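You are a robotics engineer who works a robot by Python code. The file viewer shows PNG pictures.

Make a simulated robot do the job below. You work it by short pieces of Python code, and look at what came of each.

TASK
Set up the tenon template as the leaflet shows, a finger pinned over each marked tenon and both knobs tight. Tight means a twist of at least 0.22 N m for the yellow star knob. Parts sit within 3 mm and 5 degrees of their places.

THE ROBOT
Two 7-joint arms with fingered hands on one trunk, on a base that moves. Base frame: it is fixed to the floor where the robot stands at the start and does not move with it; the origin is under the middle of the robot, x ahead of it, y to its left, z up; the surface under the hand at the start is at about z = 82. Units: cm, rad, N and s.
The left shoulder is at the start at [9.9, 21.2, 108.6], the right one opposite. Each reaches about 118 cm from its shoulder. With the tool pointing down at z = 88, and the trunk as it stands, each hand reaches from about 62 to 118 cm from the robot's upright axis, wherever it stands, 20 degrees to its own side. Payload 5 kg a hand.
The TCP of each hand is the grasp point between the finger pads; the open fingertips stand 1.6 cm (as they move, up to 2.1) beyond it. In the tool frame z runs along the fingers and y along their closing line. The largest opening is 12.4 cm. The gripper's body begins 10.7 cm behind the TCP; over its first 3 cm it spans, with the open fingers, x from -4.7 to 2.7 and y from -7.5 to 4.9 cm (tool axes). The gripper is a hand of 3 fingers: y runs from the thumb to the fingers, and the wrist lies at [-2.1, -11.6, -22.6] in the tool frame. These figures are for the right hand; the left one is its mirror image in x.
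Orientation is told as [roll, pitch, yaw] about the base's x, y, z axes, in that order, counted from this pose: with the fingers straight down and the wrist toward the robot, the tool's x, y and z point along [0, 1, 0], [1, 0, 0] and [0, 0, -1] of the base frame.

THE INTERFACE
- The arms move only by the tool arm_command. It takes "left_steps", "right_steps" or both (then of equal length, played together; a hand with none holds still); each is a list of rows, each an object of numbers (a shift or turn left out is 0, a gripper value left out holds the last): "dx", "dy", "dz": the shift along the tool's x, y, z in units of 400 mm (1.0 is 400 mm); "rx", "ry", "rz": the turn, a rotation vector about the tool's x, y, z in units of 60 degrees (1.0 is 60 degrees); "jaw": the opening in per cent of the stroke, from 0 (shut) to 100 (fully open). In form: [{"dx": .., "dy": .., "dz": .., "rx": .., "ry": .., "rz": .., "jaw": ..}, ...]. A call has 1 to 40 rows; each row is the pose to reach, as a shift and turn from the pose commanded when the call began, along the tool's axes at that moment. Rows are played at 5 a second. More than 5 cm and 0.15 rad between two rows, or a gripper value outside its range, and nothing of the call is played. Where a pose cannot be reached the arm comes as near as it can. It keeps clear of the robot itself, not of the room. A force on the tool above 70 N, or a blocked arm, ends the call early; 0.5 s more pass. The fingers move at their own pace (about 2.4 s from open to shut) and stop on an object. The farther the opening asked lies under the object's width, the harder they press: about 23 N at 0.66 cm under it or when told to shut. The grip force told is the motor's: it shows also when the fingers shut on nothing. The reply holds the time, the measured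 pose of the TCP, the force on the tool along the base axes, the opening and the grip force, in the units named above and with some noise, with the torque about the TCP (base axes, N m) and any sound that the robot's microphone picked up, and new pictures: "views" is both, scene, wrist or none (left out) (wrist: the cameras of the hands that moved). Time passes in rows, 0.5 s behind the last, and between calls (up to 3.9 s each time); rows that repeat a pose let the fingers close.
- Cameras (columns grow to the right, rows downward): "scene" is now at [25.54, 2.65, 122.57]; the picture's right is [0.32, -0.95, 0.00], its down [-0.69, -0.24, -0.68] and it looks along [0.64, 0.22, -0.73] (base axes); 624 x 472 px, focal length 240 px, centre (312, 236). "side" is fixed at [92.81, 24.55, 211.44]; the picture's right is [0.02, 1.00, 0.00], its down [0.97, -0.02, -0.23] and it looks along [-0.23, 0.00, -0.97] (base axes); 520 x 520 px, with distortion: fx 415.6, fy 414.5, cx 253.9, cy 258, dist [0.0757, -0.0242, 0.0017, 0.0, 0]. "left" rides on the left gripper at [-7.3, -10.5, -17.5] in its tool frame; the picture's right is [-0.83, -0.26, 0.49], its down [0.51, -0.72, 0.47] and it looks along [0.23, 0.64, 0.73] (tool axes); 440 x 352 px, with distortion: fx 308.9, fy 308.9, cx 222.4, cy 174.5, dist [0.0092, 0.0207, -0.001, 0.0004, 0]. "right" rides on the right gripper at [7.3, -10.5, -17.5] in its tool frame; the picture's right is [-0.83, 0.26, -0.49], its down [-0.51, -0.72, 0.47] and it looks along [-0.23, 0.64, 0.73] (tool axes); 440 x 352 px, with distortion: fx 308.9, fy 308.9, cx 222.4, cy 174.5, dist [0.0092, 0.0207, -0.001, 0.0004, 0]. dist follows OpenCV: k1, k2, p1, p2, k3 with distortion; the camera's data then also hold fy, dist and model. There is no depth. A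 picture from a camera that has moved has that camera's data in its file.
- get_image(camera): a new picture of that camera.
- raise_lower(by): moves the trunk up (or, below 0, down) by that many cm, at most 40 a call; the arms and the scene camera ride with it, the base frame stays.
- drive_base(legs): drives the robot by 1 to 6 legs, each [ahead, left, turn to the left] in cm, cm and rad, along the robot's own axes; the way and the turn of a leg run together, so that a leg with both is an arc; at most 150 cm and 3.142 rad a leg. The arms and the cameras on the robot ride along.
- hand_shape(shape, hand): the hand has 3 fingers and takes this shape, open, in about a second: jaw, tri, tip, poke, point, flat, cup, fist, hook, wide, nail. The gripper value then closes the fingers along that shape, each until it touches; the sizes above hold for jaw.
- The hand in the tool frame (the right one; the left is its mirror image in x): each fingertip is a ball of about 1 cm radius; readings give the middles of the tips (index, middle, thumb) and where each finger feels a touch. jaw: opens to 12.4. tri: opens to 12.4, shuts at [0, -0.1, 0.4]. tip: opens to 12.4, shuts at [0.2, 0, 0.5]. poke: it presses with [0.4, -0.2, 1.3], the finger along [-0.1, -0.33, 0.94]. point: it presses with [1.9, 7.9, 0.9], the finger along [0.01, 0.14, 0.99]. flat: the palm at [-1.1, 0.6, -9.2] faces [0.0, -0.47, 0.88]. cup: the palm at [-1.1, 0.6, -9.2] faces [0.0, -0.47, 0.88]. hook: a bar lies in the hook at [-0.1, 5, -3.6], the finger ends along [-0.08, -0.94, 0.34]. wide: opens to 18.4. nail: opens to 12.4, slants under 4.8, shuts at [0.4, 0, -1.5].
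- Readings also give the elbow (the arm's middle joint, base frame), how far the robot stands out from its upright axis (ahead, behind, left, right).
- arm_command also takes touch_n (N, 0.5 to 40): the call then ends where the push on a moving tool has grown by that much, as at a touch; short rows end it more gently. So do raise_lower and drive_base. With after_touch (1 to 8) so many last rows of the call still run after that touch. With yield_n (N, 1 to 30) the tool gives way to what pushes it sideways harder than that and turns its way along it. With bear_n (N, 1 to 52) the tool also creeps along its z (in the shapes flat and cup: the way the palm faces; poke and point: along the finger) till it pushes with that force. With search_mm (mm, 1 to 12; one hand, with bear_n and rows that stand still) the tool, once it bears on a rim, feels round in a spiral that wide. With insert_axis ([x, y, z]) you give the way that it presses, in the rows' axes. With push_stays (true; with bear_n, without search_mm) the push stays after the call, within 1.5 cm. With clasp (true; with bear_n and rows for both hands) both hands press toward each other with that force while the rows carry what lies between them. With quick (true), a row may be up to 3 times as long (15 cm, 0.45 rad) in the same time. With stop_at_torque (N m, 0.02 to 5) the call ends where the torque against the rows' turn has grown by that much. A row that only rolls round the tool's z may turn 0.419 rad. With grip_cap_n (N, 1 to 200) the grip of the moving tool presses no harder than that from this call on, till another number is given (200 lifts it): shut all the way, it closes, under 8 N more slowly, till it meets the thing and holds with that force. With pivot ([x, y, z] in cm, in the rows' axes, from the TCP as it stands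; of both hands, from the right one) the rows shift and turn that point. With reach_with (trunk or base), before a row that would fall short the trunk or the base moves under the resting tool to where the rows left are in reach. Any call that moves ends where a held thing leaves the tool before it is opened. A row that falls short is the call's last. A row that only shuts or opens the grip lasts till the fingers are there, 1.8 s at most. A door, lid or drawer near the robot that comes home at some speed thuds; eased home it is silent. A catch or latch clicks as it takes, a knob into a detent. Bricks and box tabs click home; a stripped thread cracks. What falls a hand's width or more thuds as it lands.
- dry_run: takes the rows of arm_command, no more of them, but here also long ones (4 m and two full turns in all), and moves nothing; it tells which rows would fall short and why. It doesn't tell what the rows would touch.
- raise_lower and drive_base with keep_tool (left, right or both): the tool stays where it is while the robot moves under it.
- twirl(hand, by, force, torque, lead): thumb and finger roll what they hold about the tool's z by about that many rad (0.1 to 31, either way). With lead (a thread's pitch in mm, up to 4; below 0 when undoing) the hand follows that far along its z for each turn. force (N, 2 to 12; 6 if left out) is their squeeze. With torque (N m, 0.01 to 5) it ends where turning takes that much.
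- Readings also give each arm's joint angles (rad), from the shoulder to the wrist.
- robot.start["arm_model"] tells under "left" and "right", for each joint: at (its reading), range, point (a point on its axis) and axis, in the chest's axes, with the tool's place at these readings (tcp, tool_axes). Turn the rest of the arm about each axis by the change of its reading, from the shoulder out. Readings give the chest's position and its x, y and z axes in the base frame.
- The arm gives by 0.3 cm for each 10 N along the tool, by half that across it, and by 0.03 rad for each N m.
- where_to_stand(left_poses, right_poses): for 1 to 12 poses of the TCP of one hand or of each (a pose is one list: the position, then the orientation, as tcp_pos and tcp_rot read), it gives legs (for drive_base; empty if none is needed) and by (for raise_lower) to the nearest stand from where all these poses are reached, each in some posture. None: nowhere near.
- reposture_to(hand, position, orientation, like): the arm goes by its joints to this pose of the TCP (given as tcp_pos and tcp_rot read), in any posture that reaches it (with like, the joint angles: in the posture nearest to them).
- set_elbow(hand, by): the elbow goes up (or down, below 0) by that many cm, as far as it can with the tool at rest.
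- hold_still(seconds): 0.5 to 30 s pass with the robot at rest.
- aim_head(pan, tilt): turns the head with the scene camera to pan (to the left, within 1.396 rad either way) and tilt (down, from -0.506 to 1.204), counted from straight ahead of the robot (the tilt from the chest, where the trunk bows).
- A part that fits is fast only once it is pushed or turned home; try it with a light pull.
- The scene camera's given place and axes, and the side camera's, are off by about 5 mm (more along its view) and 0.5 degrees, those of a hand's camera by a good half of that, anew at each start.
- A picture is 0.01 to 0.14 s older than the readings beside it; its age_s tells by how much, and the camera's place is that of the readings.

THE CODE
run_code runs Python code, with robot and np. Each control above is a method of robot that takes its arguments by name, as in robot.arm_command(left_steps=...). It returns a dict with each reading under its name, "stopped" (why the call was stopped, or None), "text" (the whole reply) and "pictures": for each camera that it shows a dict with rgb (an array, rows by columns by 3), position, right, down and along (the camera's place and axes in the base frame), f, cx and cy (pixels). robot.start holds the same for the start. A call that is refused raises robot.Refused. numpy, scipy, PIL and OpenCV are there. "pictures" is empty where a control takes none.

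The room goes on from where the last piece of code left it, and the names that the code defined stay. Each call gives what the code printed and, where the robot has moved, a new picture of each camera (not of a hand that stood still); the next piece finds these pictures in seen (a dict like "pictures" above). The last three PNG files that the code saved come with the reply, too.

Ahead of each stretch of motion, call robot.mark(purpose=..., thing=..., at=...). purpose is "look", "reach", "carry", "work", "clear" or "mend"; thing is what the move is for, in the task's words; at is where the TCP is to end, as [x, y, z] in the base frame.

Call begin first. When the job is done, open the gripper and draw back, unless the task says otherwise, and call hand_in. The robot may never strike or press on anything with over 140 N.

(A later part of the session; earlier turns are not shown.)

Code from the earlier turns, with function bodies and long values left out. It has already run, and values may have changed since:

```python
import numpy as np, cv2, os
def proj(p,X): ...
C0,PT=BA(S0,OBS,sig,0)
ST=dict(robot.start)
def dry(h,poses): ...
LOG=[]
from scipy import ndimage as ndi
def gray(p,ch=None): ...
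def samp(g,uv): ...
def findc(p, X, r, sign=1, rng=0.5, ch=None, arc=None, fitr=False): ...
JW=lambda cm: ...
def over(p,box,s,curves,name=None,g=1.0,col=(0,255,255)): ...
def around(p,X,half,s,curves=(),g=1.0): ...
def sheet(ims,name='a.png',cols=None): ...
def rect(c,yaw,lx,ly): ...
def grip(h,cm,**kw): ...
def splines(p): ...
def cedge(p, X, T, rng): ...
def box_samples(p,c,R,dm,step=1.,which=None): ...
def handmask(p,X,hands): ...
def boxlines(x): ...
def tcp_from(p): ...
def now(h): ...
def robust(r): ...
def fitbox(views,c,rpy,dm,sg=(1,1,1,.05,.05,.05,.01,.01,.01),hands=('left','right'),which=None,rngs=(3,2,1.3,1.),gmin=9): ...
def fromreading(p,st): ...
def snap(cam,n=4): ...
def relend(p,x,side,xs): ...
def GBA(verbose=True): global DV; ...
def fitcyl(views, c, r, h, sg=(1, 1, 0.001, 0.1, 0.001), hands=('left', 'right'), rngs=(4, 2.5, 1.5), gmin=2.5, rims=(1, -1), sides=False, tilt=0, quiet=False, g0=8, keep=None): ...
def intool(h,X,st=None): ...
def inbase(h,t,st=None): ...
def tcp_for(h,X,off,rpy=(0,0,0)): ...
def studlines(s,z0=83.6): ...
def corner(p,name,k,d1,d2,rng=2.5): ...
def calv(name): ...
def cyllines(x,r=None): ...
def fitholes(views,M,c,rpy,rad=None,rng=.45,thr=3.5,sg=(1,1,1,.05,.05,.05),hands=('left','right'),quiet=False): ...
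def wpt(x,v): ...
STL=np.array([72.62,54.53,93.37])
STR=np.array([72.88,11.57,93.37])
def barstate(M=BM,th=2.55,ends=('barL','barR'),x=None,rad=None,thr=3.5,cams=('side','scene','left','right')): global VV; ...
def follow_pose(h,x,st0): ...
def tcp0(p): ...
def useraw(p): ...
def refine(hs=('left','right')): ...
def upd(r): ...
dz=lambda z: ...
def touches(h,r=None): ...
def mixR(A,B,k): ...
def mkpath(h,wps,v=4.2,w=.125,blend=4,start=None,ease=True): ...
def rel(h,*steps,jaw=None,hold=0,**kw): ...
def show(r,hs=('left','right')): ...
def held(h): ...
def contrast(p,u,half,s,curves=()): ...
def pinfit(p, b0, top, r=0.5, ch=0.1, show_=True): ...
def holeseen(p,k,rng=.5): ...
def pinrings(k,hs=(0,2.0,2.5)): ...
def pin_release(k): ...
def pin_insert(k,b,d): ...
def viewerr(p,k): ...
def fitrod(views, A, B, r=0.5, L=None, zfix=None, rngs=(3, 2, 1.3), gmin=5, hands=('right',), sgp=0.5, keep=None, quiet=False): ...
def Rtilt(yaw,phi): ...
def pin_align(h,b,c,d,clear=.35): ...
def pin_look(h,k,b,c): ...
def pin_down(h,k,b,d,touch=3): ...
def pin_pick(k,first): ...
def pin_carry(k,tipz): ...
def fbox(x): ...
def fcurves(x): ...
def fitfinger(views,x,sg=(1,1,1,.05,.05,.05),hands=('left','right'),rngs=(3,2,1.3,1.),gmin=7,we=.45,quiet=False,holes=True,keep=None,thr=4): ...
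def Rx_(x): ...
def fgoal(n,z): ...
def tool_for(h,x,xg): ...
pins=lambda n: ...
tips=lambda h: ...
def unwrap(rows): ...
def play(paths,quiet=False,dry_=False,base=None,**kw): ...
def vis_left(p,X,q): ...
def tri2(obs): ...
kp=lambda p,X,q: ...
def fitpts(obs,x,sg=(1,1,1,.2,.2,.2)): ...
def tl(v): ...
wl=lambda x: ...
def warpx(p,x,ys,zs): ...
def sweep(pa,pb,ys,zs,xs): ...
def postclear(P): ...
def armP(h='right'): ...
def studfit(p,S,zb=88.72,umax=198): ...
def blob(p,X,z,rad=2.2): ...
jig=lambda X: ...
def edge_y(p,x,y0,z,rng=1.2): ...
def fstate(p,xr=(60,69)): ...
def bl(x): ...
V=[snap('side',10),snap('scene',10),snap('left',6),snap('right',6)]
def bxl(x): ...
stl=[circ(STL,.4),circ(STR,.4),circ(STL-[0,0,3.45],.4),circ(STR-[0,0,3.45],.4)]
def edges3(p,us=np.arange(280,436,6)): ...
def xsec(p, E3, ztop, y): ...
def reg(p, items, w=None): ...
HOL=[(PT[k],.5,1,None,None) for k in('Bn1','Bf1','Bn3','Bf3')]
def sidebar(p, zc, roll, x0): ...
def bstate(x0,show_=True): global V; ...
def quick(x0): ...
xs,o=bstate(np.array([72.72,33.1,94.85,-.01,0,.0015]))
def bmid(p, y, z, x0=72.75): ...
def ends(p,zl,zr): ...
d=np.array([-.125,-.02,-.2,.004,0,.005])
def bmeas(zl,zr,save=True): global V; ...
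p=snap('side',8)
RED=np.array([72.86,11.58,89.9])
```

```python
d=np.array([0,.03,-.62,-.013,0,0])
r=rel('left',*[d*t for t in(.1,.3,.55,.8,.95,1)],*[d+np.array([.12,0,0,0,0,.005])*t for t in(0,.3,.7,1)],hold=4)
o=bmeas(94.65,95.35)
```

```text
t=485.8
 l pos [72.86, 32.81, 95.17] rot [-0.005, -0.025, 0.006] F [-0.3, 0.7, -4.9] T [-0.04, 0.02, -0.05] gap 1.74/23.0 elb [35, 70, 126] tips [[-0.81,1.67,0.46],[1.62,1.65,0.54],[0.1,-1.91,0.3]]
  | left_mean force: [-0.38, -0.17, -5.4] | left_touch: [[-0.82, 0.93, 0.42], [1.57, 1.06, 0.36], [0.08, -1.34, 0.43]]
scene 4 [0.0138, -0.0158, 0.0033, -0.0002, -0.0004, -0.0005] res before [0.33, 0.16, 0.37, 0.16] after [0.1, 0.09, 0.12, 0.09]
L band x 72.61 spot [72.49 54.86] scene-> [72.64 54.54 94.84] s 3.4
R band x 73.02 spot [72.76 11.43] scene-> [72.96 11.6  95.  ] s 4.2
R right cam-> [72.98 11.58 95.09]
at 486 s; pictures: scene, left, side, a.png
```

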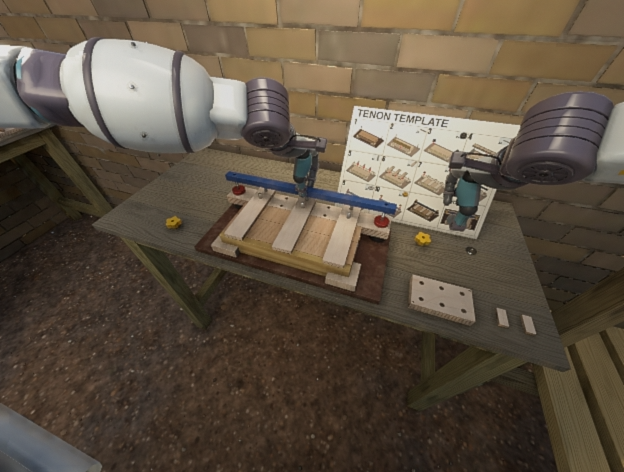

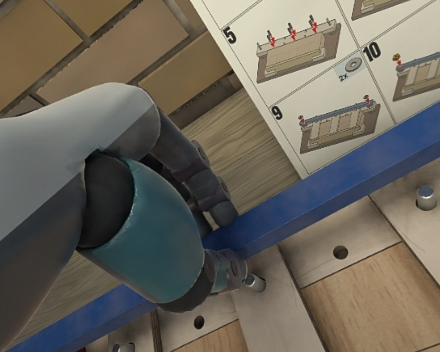

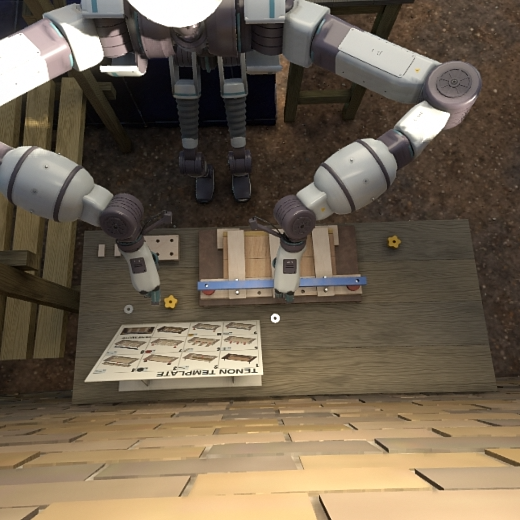

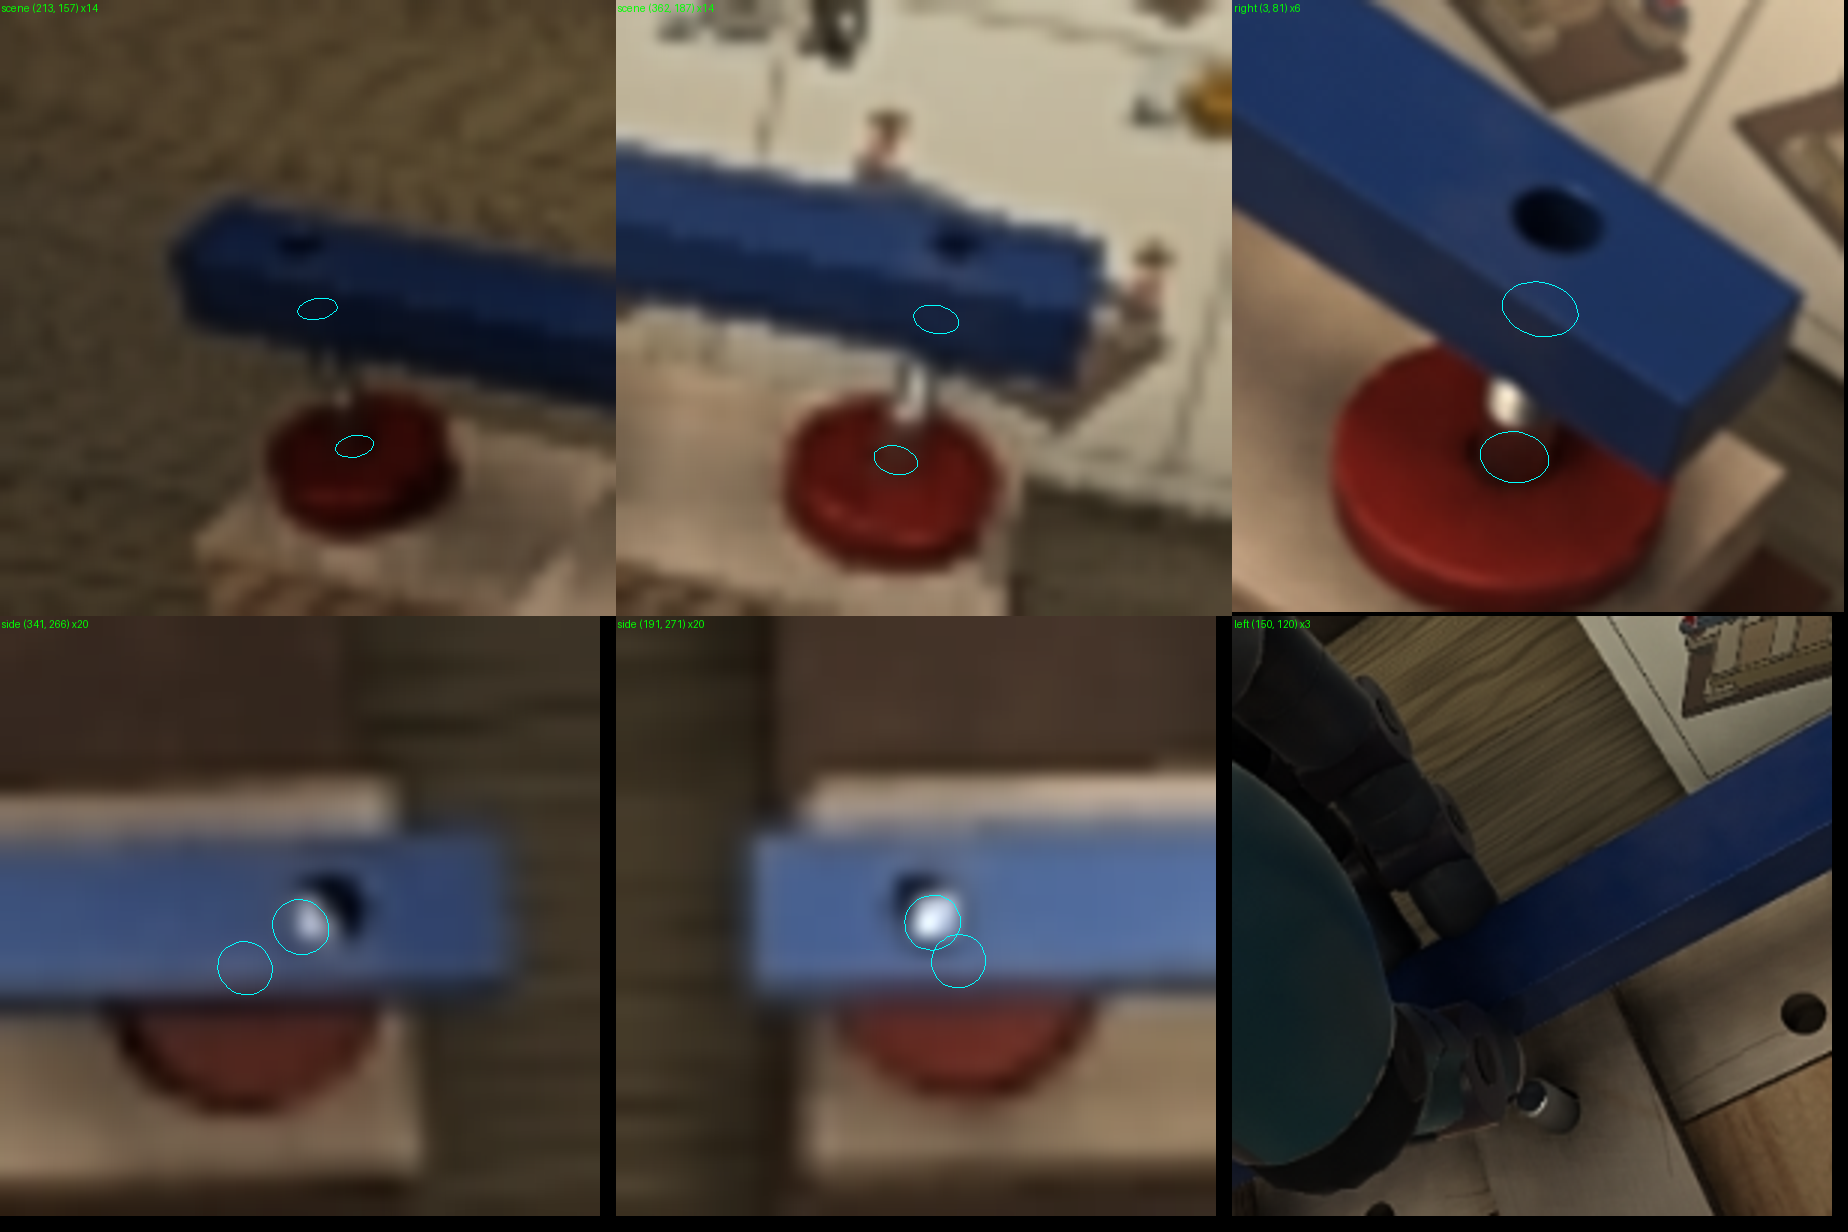

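```python
robot.mark(purpose='carry',thing='blue bar',at=[72.8,32.8,93.25])
r=rel('left',[-.03,0,-.1],[-.06,0,-.25,.002,0,0],[-.06,0,-.5,.004,0,0],[-.06,0,-.8,.005,0,0],[-.06,0,-1.1,.006,0,0],[-.06,0,-1.45,.006,0,0],[-.06,0,-1.75,.006,0,0],[-.06,0,-1.9,.006,0,0],touch_n=4)
print(touches('left'))
V=[snap('side',8),snap('scene',8),snap('left',3),snap('right',5)]
sheet([around(V[1],STL,22,14,stl,1.5),around(V[1],STR,22,14,stl,1.3),around(V[3],STR,51,6,stl,1.3),around(V[0],STL,15,20,stl,1.3),around(V[0],STR,15,20,stl,1.3),over(V[2],(150,120,350,320),3,[],None,1.5)],'a.png',3)
```

```text
t=487.8
 l pos [72.74, 32.81, 93.4] rot [-0.003, -0.025, 0.005] F [0.3, 0.4, -6.0] T [0.02, -0.01, -0.03] gap 1.74/23.3 elb [36, 70, 125] tips [[-0.81,1.67,0.46],[1.62,1.65,0.54],[0.1,-1.91,0.3]]
  | left_touch: [[-0.83, 1.08, 0.38], [1.61, 1.03, 0.36], [0.07, -1.31, 0.42]]
[array([-0.83,  1.08,  0.38]), array([1.61, 1.03, 0.36]), array([ 0.07, -1.31,  0.42])]
at 488 s; pictures: scene, left, side, a.png
```

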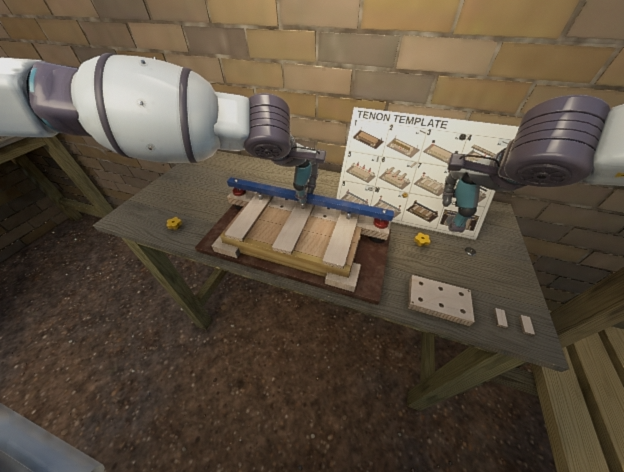

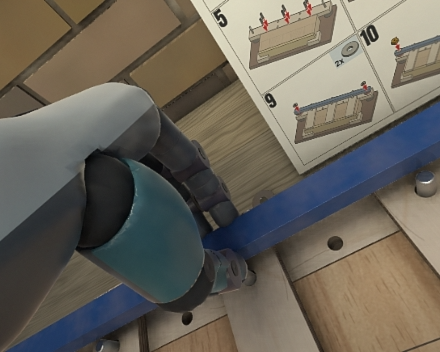

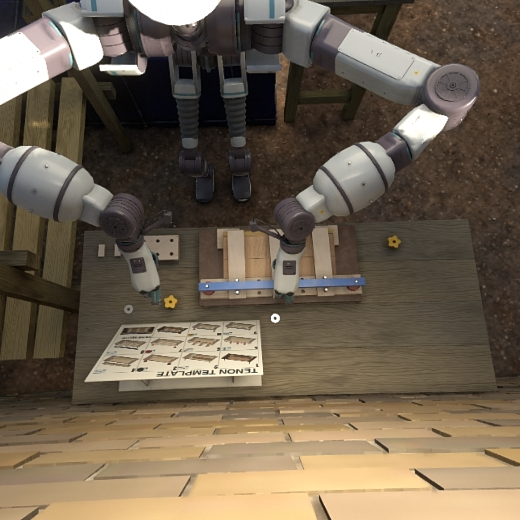

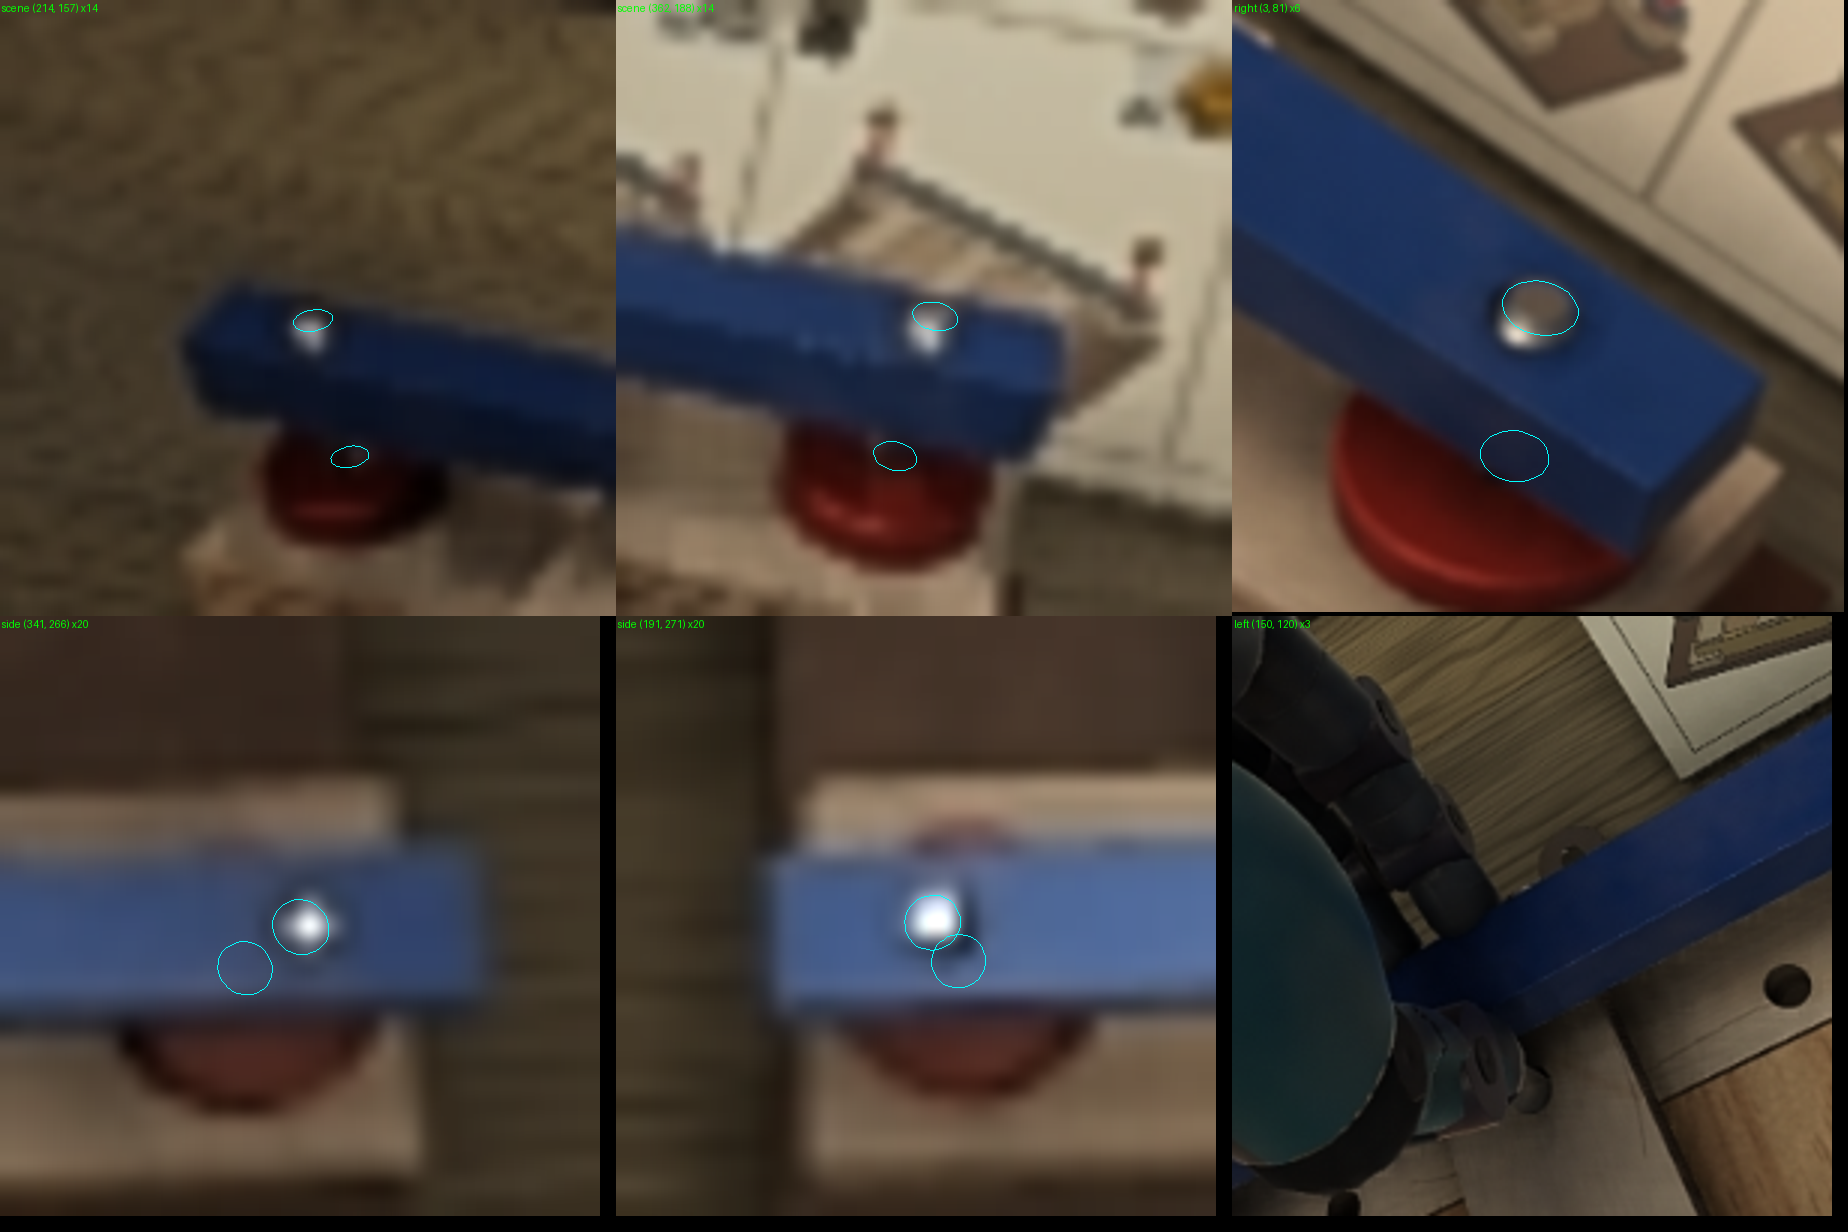

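```python
r=rel('left',[0,0,-.1],[0,0,-.2],touch_n=2.5,quiet=True); print(ST['left_tcp_pos'],r['stopped'],touches('left'))
robot.mark(purpose='clear',thing='blue bar',at=[72.8,32.8,94.5])
r=rel('left',[0,0,0],[0,0,0],[0,0,.05],[0,0,.3],[0,0,1.0],jaw=JW(3.4))
print(touches('left'))
V=[snap('side',8),snap('scene',8),snap('left',3),snap('right',5)]
xf=np.array([72.75,33.05,89.92+.85,0,0,.006,2.29,47.87,1.7])
sheet([around(V[1],STL,22,14,stl+boxlines(xf),1.5),around(V[1],STR,22,14,stl+boxlines(xf),1.3),around(V[3],STR,51,6,stl+boxlines(xf),1.3),around(V[0],STL,15,20,stl,1.3),around(V[0],STR,15,20,stl,1.3),over(V[2],(150,120,350,320),3,[],None,1.5)],'a.png',3)
print(fstate(V[0],(62,69)))
```

```text
[72.774, 32.78, 93.2] None [array([-0.81,  1.04,  0.38]), array([1.53, 1.  , 0.38]), array([ 0.15, -1.33,  0.5 ])]
t=491.4
 l pos [72.59, 32.77, 94.0] rot [-0.003, -0.024, 0.007] F [-0.4, -0.1, 0.5] T [0.0, 0.01, -0.02] gap 3.45/0.1 elb [36, 71, 125] tips [[-0.95,2.61,0.4],[1.62,2.65,0.46],[0.02,-2.69,0.3]]
[None, None, None]
{0: (0.1, 0.007), 2: (0.2, 0.026), 4: (0.01, 0.005)}
at 491 s; pictures: scene, left, side, a.png
```

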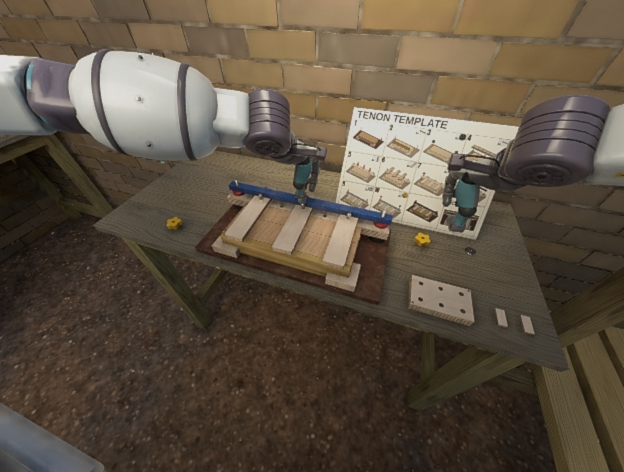

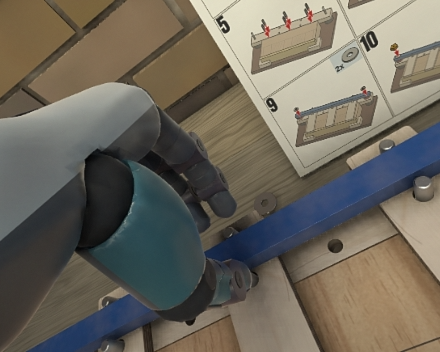

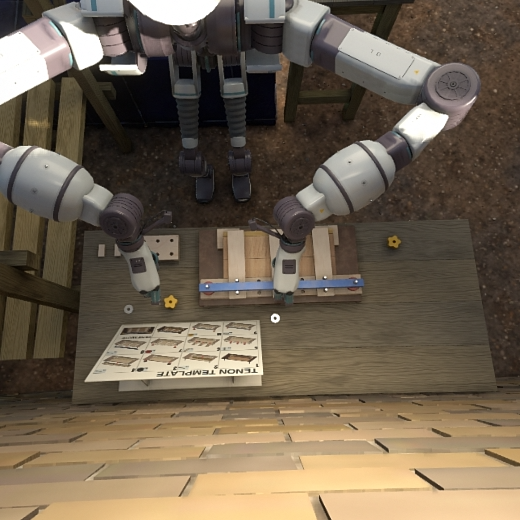

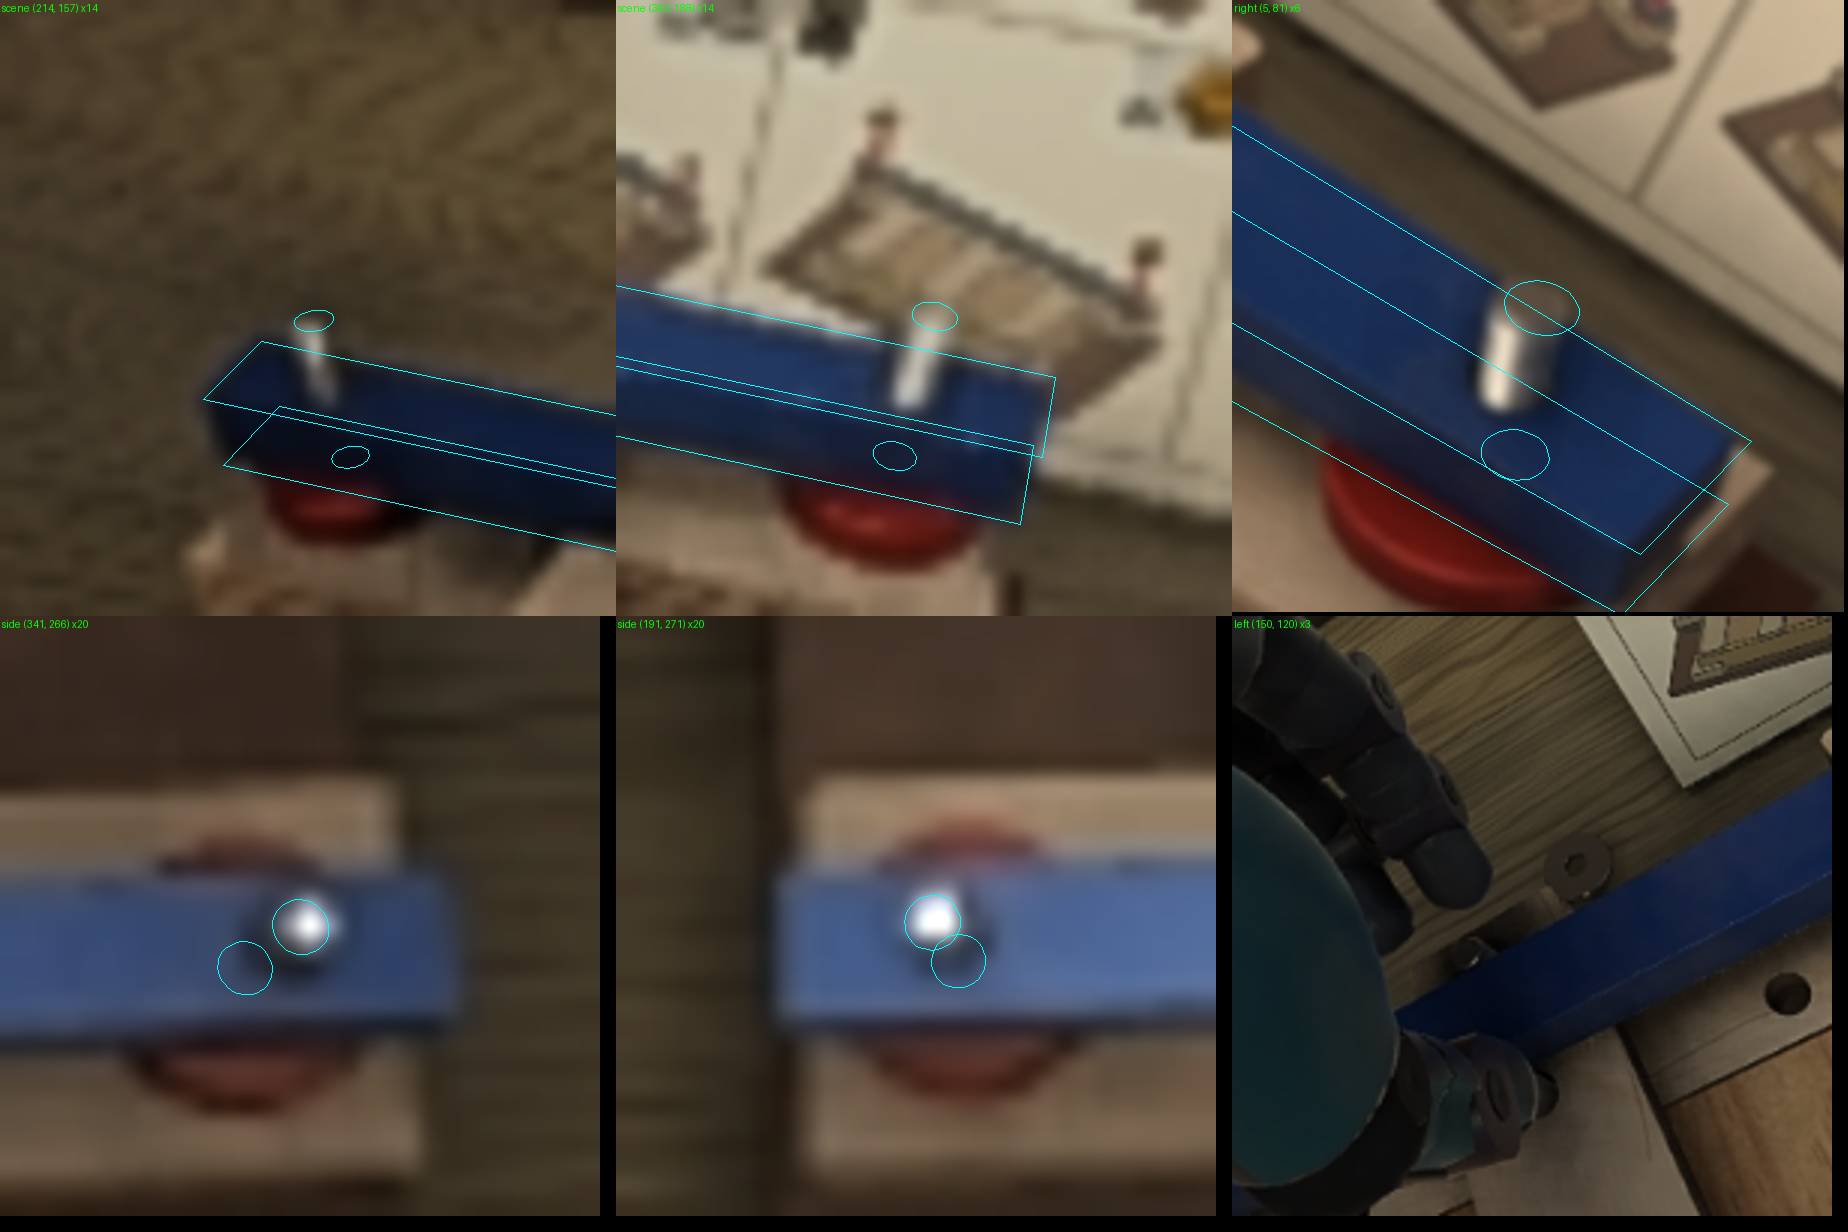

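```python
p=V[0]
for k in('washL','washR'):
    a=findc(p,PT[k],1.4,sign=-1,rng=.4,fitr=True); b=findc(p,PT[k],.45,sign=1,rng=.4,fitr=True); print(k,a[0].round(2),round(a[3],2),b[0].round(2),round(b[3],2))
for y in(-np.pi/2,-1.7,-1.8,-1.95):
    print(y,dry('left',[[78,34,98,0,0,-.8],[81.3,31.4,96,0,0,y],[81.3,31.4,81.6,0,0,y]])['text'][:250].replace('\n',' | '))
for y in(-.6,-.8):
    print(y,dry('right',[[75,-10,95,0,0,-.3],[77.3,-14,81.6,0,0,y]])['text'][:250].replace('\n',' | '))
for l in LOG:
    if l.get('right_shape')=='nail' and l['clock']>330: print(l['clock'],l['right_tcp_pos'],l['right_tcp_rot'],l['right_finger_gap'],l['right_grip_force'],l['right_fingertips'],l['right_contact_force'],l.get('right_touch'))
```

```text
in reach | right fingertips at the last pose, as now bent (base frame): [[80.2, -15.8, 83.1], [76.2, -14.9, 87.3], [74.7, -12.0, 83.2]]
-0.8 every row is in reach | right fingertips at the last pose, as now bent (base frame): [[79.9, -16.3, 83.1], [76.1, -14.7, 87.3], [75.1, -11.6, 83.2]]
386.3 [93.38, -20.42, 85.47] [0.002, 0.0, -0.103] 11.59 0.1 [[0.1, 6.72, 0.39], [-1.27, -0.51, -5.49], [0.11, -6.98, 0.32]] [-1.0, -0.5, 0.3] None
389.2 [93.38, -20.42, 85.47] [0.002, 0.0, -0.103] 4.82 0.2 [[0.29, 3.37, -1.5], [-1.25, -0.44, -5.63], [0.36, -3.39, -1.6]] [-0.8, 1.1, 0.4] None
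392.2 [93.11, -21.56, 81.54] [0.002, 0.0, -0.156] 4.62 0.2 [[0.29, 3.37, -1.5], [-1.25, -0.44, -5.63], [0.23, -3.41, -1.64]] [1.0, 0.5, 1.4] [[0.77, 2.88, -0.36], None, None]
394.5 [93.07, -21.56, 81.5] [0.004, 0.0, -0.156] 3.42 6.6 [[0.38, 2.67, -1.51], [-1.29, -0.32, -6.99], [0.32, -2.8, -1.69]] [0.4, -1.0, 3.4] [[0.58, 2.0, -1.27], None, [0.25, -2.0, -1.62]]
395.7 [92.67, -21.41, 83.49] [0.002, 0.0, -0.156] 3.35 7.2 [[0.38, 2.67, -1.51], [-1.29, -0.32, -6.99], [0.32, -2.8, -1.69]] [0.2, -0.6, 0.3] [[0.47, 1.98, -1.55], None, [0.19, -2.05, -1.59]]
400.0 [73.26, 11.35, 94.08] [-0.002, 0.0, -0.003] 3.35 7.1 [[0.38, 2.67, -1.51], [-1.29, -0.32, -6.99], [0.32, -2.8, -1.69]] [-1.5, 0.4, 0.4] [[0.51, 1.95, -1.51], None, [0.22, -2.03, -1.5]]
401.0 [72.81, 10.96, 93.17] [0.0, 0.0, -0.001] 3.35 7.4 [[0.38, 2.67, -1.51], [-1.29, -0.32, -6.99], [0.32, -2.8, -1.69]] [-0.2, -0.2, 0.3] [[0.49, 2.02, -1.49], None, [0.25, -2.03, -1.55]]
402.8 [72.78, 11.17, 91.44] [0.0, 0.0, -0.003] 3.39 6.5 [[0.38, 2.67, -1.51], [-1.29, -0.32, -6.99], [0.32, -2.8, -1.69]] [0.2, 0.0, -0.3] [[0.52, 1.96, -1.47], None, [0.24, -2.05, -1.5]]
405.3 [72.78, 11.07, 88.38] [0.0, -0.002, -0.001] 3.35 6.9 [[0.37, 2.58, -1.52], [-1.29, -0.32, -6.99], [0.38, -2.74, -1.7]] [-0.8, 1.6, 1.4] [[0.57, 1.98, -1.48], None, [0.22, -1.95, -1.5]]
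406.8 [72.91, 10.94, 88.41] [0.0, 0.0, -0.001] 4.82 0.0 [[0.27, 3.4, -1.51], [-1.35, -0.53, -5.88], [0.26, -3.39, -1.6]] [-0.3, -0.5, 0.0] None
409.0 [71.32, -2.06, 96.93] [-0.003, -0.002, 0.097] 4.51 0.0 [[0.25, 3.29, -1.44], [-1.3, -0.53, -5.71], [0.15, -3.4, -1.6]] [-0.2, 0.7, -0.2] None
412.7 [71.43, -2.04, 96.8] [-0.003, 0.0, 0.097] 4.51 0.1 [[0.25, 3.29, -1.44], [-1.3, -0.53, -5.71], [0.15, -3.4, -1.6]] [-0.2, 0.0, -0.1] None
414.4 [71.42, -2.08, 96.8] [-0.003, 0.0, 0.097] 4.51 0.1 [[0.25, 3.29, -1.44], [-1.3, -0.53, -5.71], [0.15, -3.4, -1.6]] [0.6, 0.3, 0.0] None
415.0 [71.39, -2.06, 96.83] [-0.003, 0.0, 0.097] 4.51 0.1 [[0.25, 3.29, -1.44], [-1.3, -0.53, -5.71], [0.15, -3.4, -1.6]] [0.0, 0.4, 0.6] None
416.1 [71.4, -2.06, 96.82] [-0.003, 0.0, 0.097] 4.51 0.1 [[0.25, 3.29, -1.44], [-1.3, -0.53, -5.71], [0.15, -3.4, -1.6]] [0.4, 0.4, -0.2] None
424.9 [71.39, -2.06, 96.82] [-0.003, 0.0, 0.097] 4.51 0.1 [[0.25, 3.29, -1.44], [-1.3, -0.53, -5.71], [0.15, -3.4, -1.6]] [0.6, -0.2, 0.0] None
434.0 [71.36, -2.09, 96.87] [-0.003, 0.0, 0.097] 4.51 0.0 [[0.25, 3.29, -1.44], [-1.3, -0.53, -5.71], [0.15, -3.4, -1.6]] [-0.3, 0.0, 0.1] None
435.1 [71.33, -2.14, 96.77] [-0.003, 0.0, 0.097] 4.51 0.1 [[0.25, 3.29, -1.44], [-1.3, -0.53, -5.71], [0.15, -3.4, -1.6]] [-0.8, 0.5, -0.6] None
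437.6 [71.35, -2.11, 96.73] [-0.003, 0.0, 0.097] 4.51 0.0 [[0.25, 3.29, -1.44], [-1.3, -0.53, -5.71], [0.15, -3.4, -1.6]] [0.6, 0.2, 0.1] None
439.3 [71.35, -2.11, 96.72] [-0.003, 0.0, 0.097] 4.51 0.0 [[0.25, 3.29, -1.44], [-1.3, -0.53, -5.71], [0.15, -3.4, -1.6]] [-0.1, 0.6, -0.2] None
439.8 [71.35, -2.12, 96.72] [-0.003, 0.0, 0.097] 4.51 0.0 [[0.25, 3.29, -1.44], [-1.3, -0.53, -5.71], [0.15, -3.4, -1.6]] [0.7, -0.3, -0.5] None
440.5 [71.35, -2.13, 96.72] [-0.003, 0.0, 0.097] 4.51 0.1 [[0.25, 3.29, -1.44], [-1.3, -0.53, -5.71], [0.15, -3.4, -1.6]] [-0.6, 0.1, 0.2] None
441.2 [71.39, -2.18, 96.78] [-0.003, 0.0, 0.097] 4.51 0.1 [[0.25, 3.29, -1.44], [-1.3, -0.53, -5.71], [0.15, -3.4, -1.6]] [-0.3, 0.0, 0.1] None
445.4 [71.39, -2.19, 96.78] [-0.003, 0.0, 0.097] 4.51 0.0 [[0.25, 3.29, -1.44], [-1.3, -0.53, -5.71], [0.15, -3.4, -1.6]] [-0.6, -0.2, -0.4] None
447.3 [71.37, -2.17, 96.8] [-0.003, 0.0, 0.097] 4.51 0.0 [[0.25, 3.29, -1.44], [-1.3, -0.53, -5.71], [0.15, -3.4, -1.6]] [-0.5, -0.2, 0.3] None
453.0 [71.39, -2.18, 96.78] [-0.003, 0.0, 0.097] 4.51 0.0 [[0.25, 3.29, -1.44], [-1.3, -0.53, -5.71], [0.15, -3.4, -1.6]] [-0.2, -0.2, -0.1] None
454.8 [71.38, -2.17, 96.79] [-0.003, 0.0, 0.097] 4.51 0.1 [[0.25, 3.29, -1.44], [-1.3, -0.53, -5.71], [0.15, -3.4, -1.6]] [0.8, -0.4, -0.4] None
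456.0 [71.38, -2.18, 96.79] [-0.003, 0.0, 0.097] 4.51 0.0 [[0.25, 3.29, -1.44], [-1.3, -0.53, -5.71], [0.15, -3.4, -1.6]] [-0.3, 0.5, 0.1] None
458.6 [71.37, -2.18, 96.79] [-0.003, 0.0, 0.097] 4.51 0.1 [[0.25, 3.29, -1.44], [-1.3, -0.53, -5.71], [0.15, -3.4, -1.6]] [0.8, 0.8, 0.4] None
461.0 [71.38, -2.17, 96.79] [-0.003, 0.0, 0.097] 4.51 0.0 [[0.25, 3.29, -1.44], [-1.3, -0.53, -5.71], [0.15, -3.4, -1.6]] [-0.1, 0.8, -0.9] None
463.4 [71.43, -2.15, 96.76] [-0.003, 0.0, 0.097] 4.51 0.1 [[0.25, 3.29, -1.44], [-1.3, -0.53, -5.71], [0.15, -3.4, -1.6]] [-0.2, 0.0, -0.4] None
464.7 [71.4, -2.15, 96.78] [-0.003, 0.0, 0.097] 4.51 0.2 [[0.25, 3.29, -1.44], [-1.3, -0.53, -5.71], [0.15, -3.4, -1.6]] [0.0, -0.3, 0.5] None
466.2 [71.38, -2.17, 96.78] [-0.003, 0.0, 0.097] 4.51 0.1 [[0.25, 3.29, -1.44], [-1.3, -0.53, -5.71], [0.15, -3.4, -1.6]] [0.6, -0.4, -0.8] None
467.8 [71.23, -2.2, 96.81] [-0.003, 0.0, 0.097] 4.51 0.0 [[0.25, 3.29, -1.44], [-1.3, -0.53, -5.71], [0.15, -3.4, -1.6]] [0.1, 0.1, -0.4] None
469.5 [71.24, -2.21, 96.8] [-0.003, 0.0, 0.097] 4.51 0.1 [[0.25, 3.29, -1.44], [-1.3, -0.53, -5.71], [0.15, -3.4, -1.6]] [0.4, -0.7, -0.3] None
471.1 [71.55, -2.14, 96.73] [-0.001, 0.0, 0.096] 4.51 0.0 [[0.25, 3.29, -1.44], [-1.3, -0.53, -5.71], [0.15, -3.4, -1.6]] [0.7, -0.1, 0.4] None
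475.6 [71.54, -2.13, 96.72] [-0.001, -0.002, 0.096] 4.51 0.0 [[0.25, 3.29, -1.44], [-1.3, -0.53, -5.71], [0.15, -3.4, -1.6]] [0.5, -0.2, 0.7] None
476.4 [71.53, -2.15, 96.72] [-0.001, 0.0, 0.096] 4.51 0.1 [[0.25, 3.29, -1.44], [-1.3, -0.53, -5.71], [0.15, -3.4, -1.6]] [-0.5, -0.4, 0.1] None
476.9 [71.53, -2.14, 96.73] [-0.001, -0.002, 0.096] 4.51 0.1 [[0.25, 3.29, -1.44], [-1.3, -0.53, -5.71], [0.15, -3.4, -1.6]] [0.2, -0.7, 0.5] None
477.4 [71.53, -2.14, 96.73] [-0.001, -0.002, 0.096] 4.51 0.1 [[0.25, 3.29, -1.44], [-1.3, -0.53, -5.71], [0.15, -3.4, -1.6]] [0.2, -0.7, 1.1] None
477.9 [71.53, -2.14, 96.73] [-0.001, -0.002, 0.096] 4.51 0.0 [[0.25, 3.29, -1.44], [-1.3, -0.53, -5.71], [0.15, -3.4, -1.6]] [0.0, -0.2, 0.4] None
478.4 [71.53, -2.14, 96.73] [-0.001, -0.002, 0.096] 4.51 0.1 [[0.25, 3.29, -1.44], [-1.3, -0.53, -5.71], [0.15, -3.4, -1.6]] [0.0, 0.4, -0.2] None
479.1 [71.53, -2.14, 96.73] [-0.001, -0.002, 0.096] 4.51 0.1 [[0.25, 3.29, -1.44], [-1.3, -0.53, -5.71], [0.15, -3.4, -1.6]] [-0.2, -0.4, 0.5] None
479.6 [71.53, -2.14, 96.73] [-0.001, -0.002, 0.096] 4.51 0.2 [[0.25, 3.29, -1.44], [-1.3, -0.53, -5.71], [0.15, -3.4, -1.6]] [0.7, -0.7, 0.9] None
480.2 [71.53, -2.14, 96.73] [-0.001, -0.002, 0.096] 4.51 0.1 [[0.25, 3.29, -1.44], [-1.3, -0.53, -5.71], [0.15, -3.4, -1.6]] [-0.2, -1.1, 0.6] None
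480.7 [71.53, -2.14, 96.73] [-0.001, -0.002, 0.096] 4.51 0.0 [[0.25, 3.29, -1.44], [-1.3, -0.53, -5.71], [0.15, -3.4, -1.6]] [-0.7, 0.2, -0.2] None
482.9 [71.53, -2.14, 96.73] [-0.001, -0.002, 0.096] 4.51 0.0 [[0.25, 3.29, -1.44], [-1.3, -0.53, -5.71], [0.15, -3.4, -1.6]] [0.6, 0.7, 1.1] None
485.8 [71.53, -2.14, 96.73] [-0.001, -0.002, 0.096] 4.51 0.1 [[0.25, 3.29, -1.44], [-1.3, -0.53, -5.71], [0.15, -3.4, -1.6]] [0.1, -0.4, 0.1] None
487.8 [71.52, -2.15, 96.73] [-0.001, -0.002, 0.096] 4.51 0.1 [[0.25, 3.29, -1.44], [-1.3, -0.53, -5.71], [0.15, -3.4, -1.6]] [-0.1, -0.8, -0.4] None
488.5 [71.52, -2.16, 96.73] [-0.001, -0.002, 0.096] 4.51 0.1 [[0.25, 3.29, -1.44], [-1.3, -0.53, -5.71], [0.15, -3.4, -1.6]] [0.6, -0.6, -0.2] None
491.4 [71.3, -2.03, 96.8] [-0.001, -0.002, 0.096] 4.51 0.1 [[0.25, 3.29, -1.44], [-1.3, -0.53, -5.71], [0.15, -3.4, -1.6]] [0.5, 0.1, 0.1] None
at 491 s; pictures: scene, side
```

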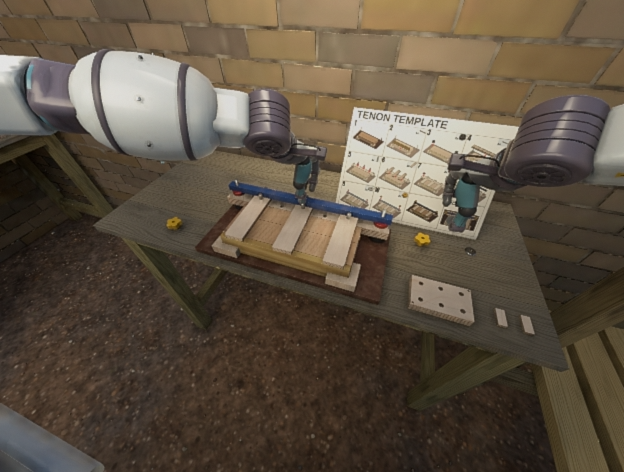

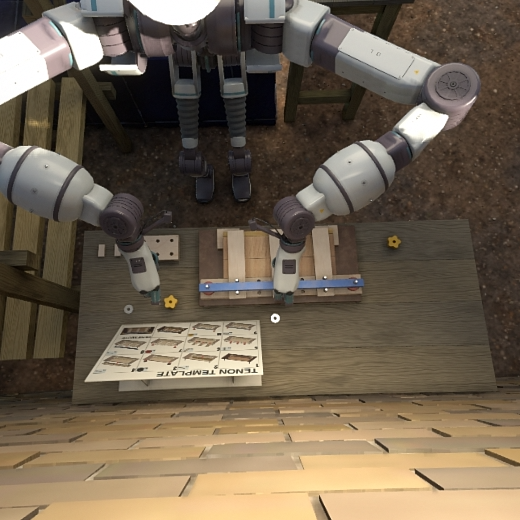

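```python
for k in('washL','washR'):
    a=findc(p,PT[k],1.4,sign=-1,rng=.4,fitr=True); b=findc(p,PT[k],.45,sign=1,rng=.4,fitr=True); print(k,a[0].round(2),round(a[3],2),b[0].round(2),round(b[3],2))
for y in(-np.pi/2,-1.7,-1.8,-1.95):
    print(y,dry('left',[[78,34,98,0,0,-.8],[81.3,31.4,96,0,0,y],[81.3,31.4,81.6,0,0,y]])['text'][:200].split('\n')[0])
for y in(-.6,-.8):
    print(y,dry('right',[[75,-10,95,0,0,-.3],[77.3,-14,81.6,0,0,y]])['text'][:200].split('\n')[0])
print(ST['left_joint angles'],[j['range'] for j in ST['arm_model']['left']['joints']] if 'joints' in ST['arm_model']['left'] else ST['arm_model']['left'].keys())
R_=V[3]; over(R_,(0,0,440,352),3,tips('right'),'a.png',1.3)
sheet([around(V[1],inbase('right',[0,0,-8]),(50,55),8,[],1.3),around(V[0],inbase('right',[0,0,-8]),(50,55),8,[],1.3)],'b.png')
```

```text
washL [81.56 31.52 82.18] 1.41 [81.57 31.46 82.18] 0.41
washR [ 77.4  -13.75  82.2 ] 1.36 [ 77.45 -13.72  82.2 ] 0.43
-1.5707963267948966 every row is in reach
-1.7 every row is in reach
-1.8 every row is in reach
-1.95 every row is in reach
-0.6 every row is in reach
-0.8 every row is in reach
[2.356, 1.016, -1.948, 2.086, 0.958, -1.086, 1.276] dict_keys(['at', 'range', 'point', 'axis', 'slides', 'tcp', 'tool_axes'])
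at 491 s; pictures: scene, side, a.png, b.png
```

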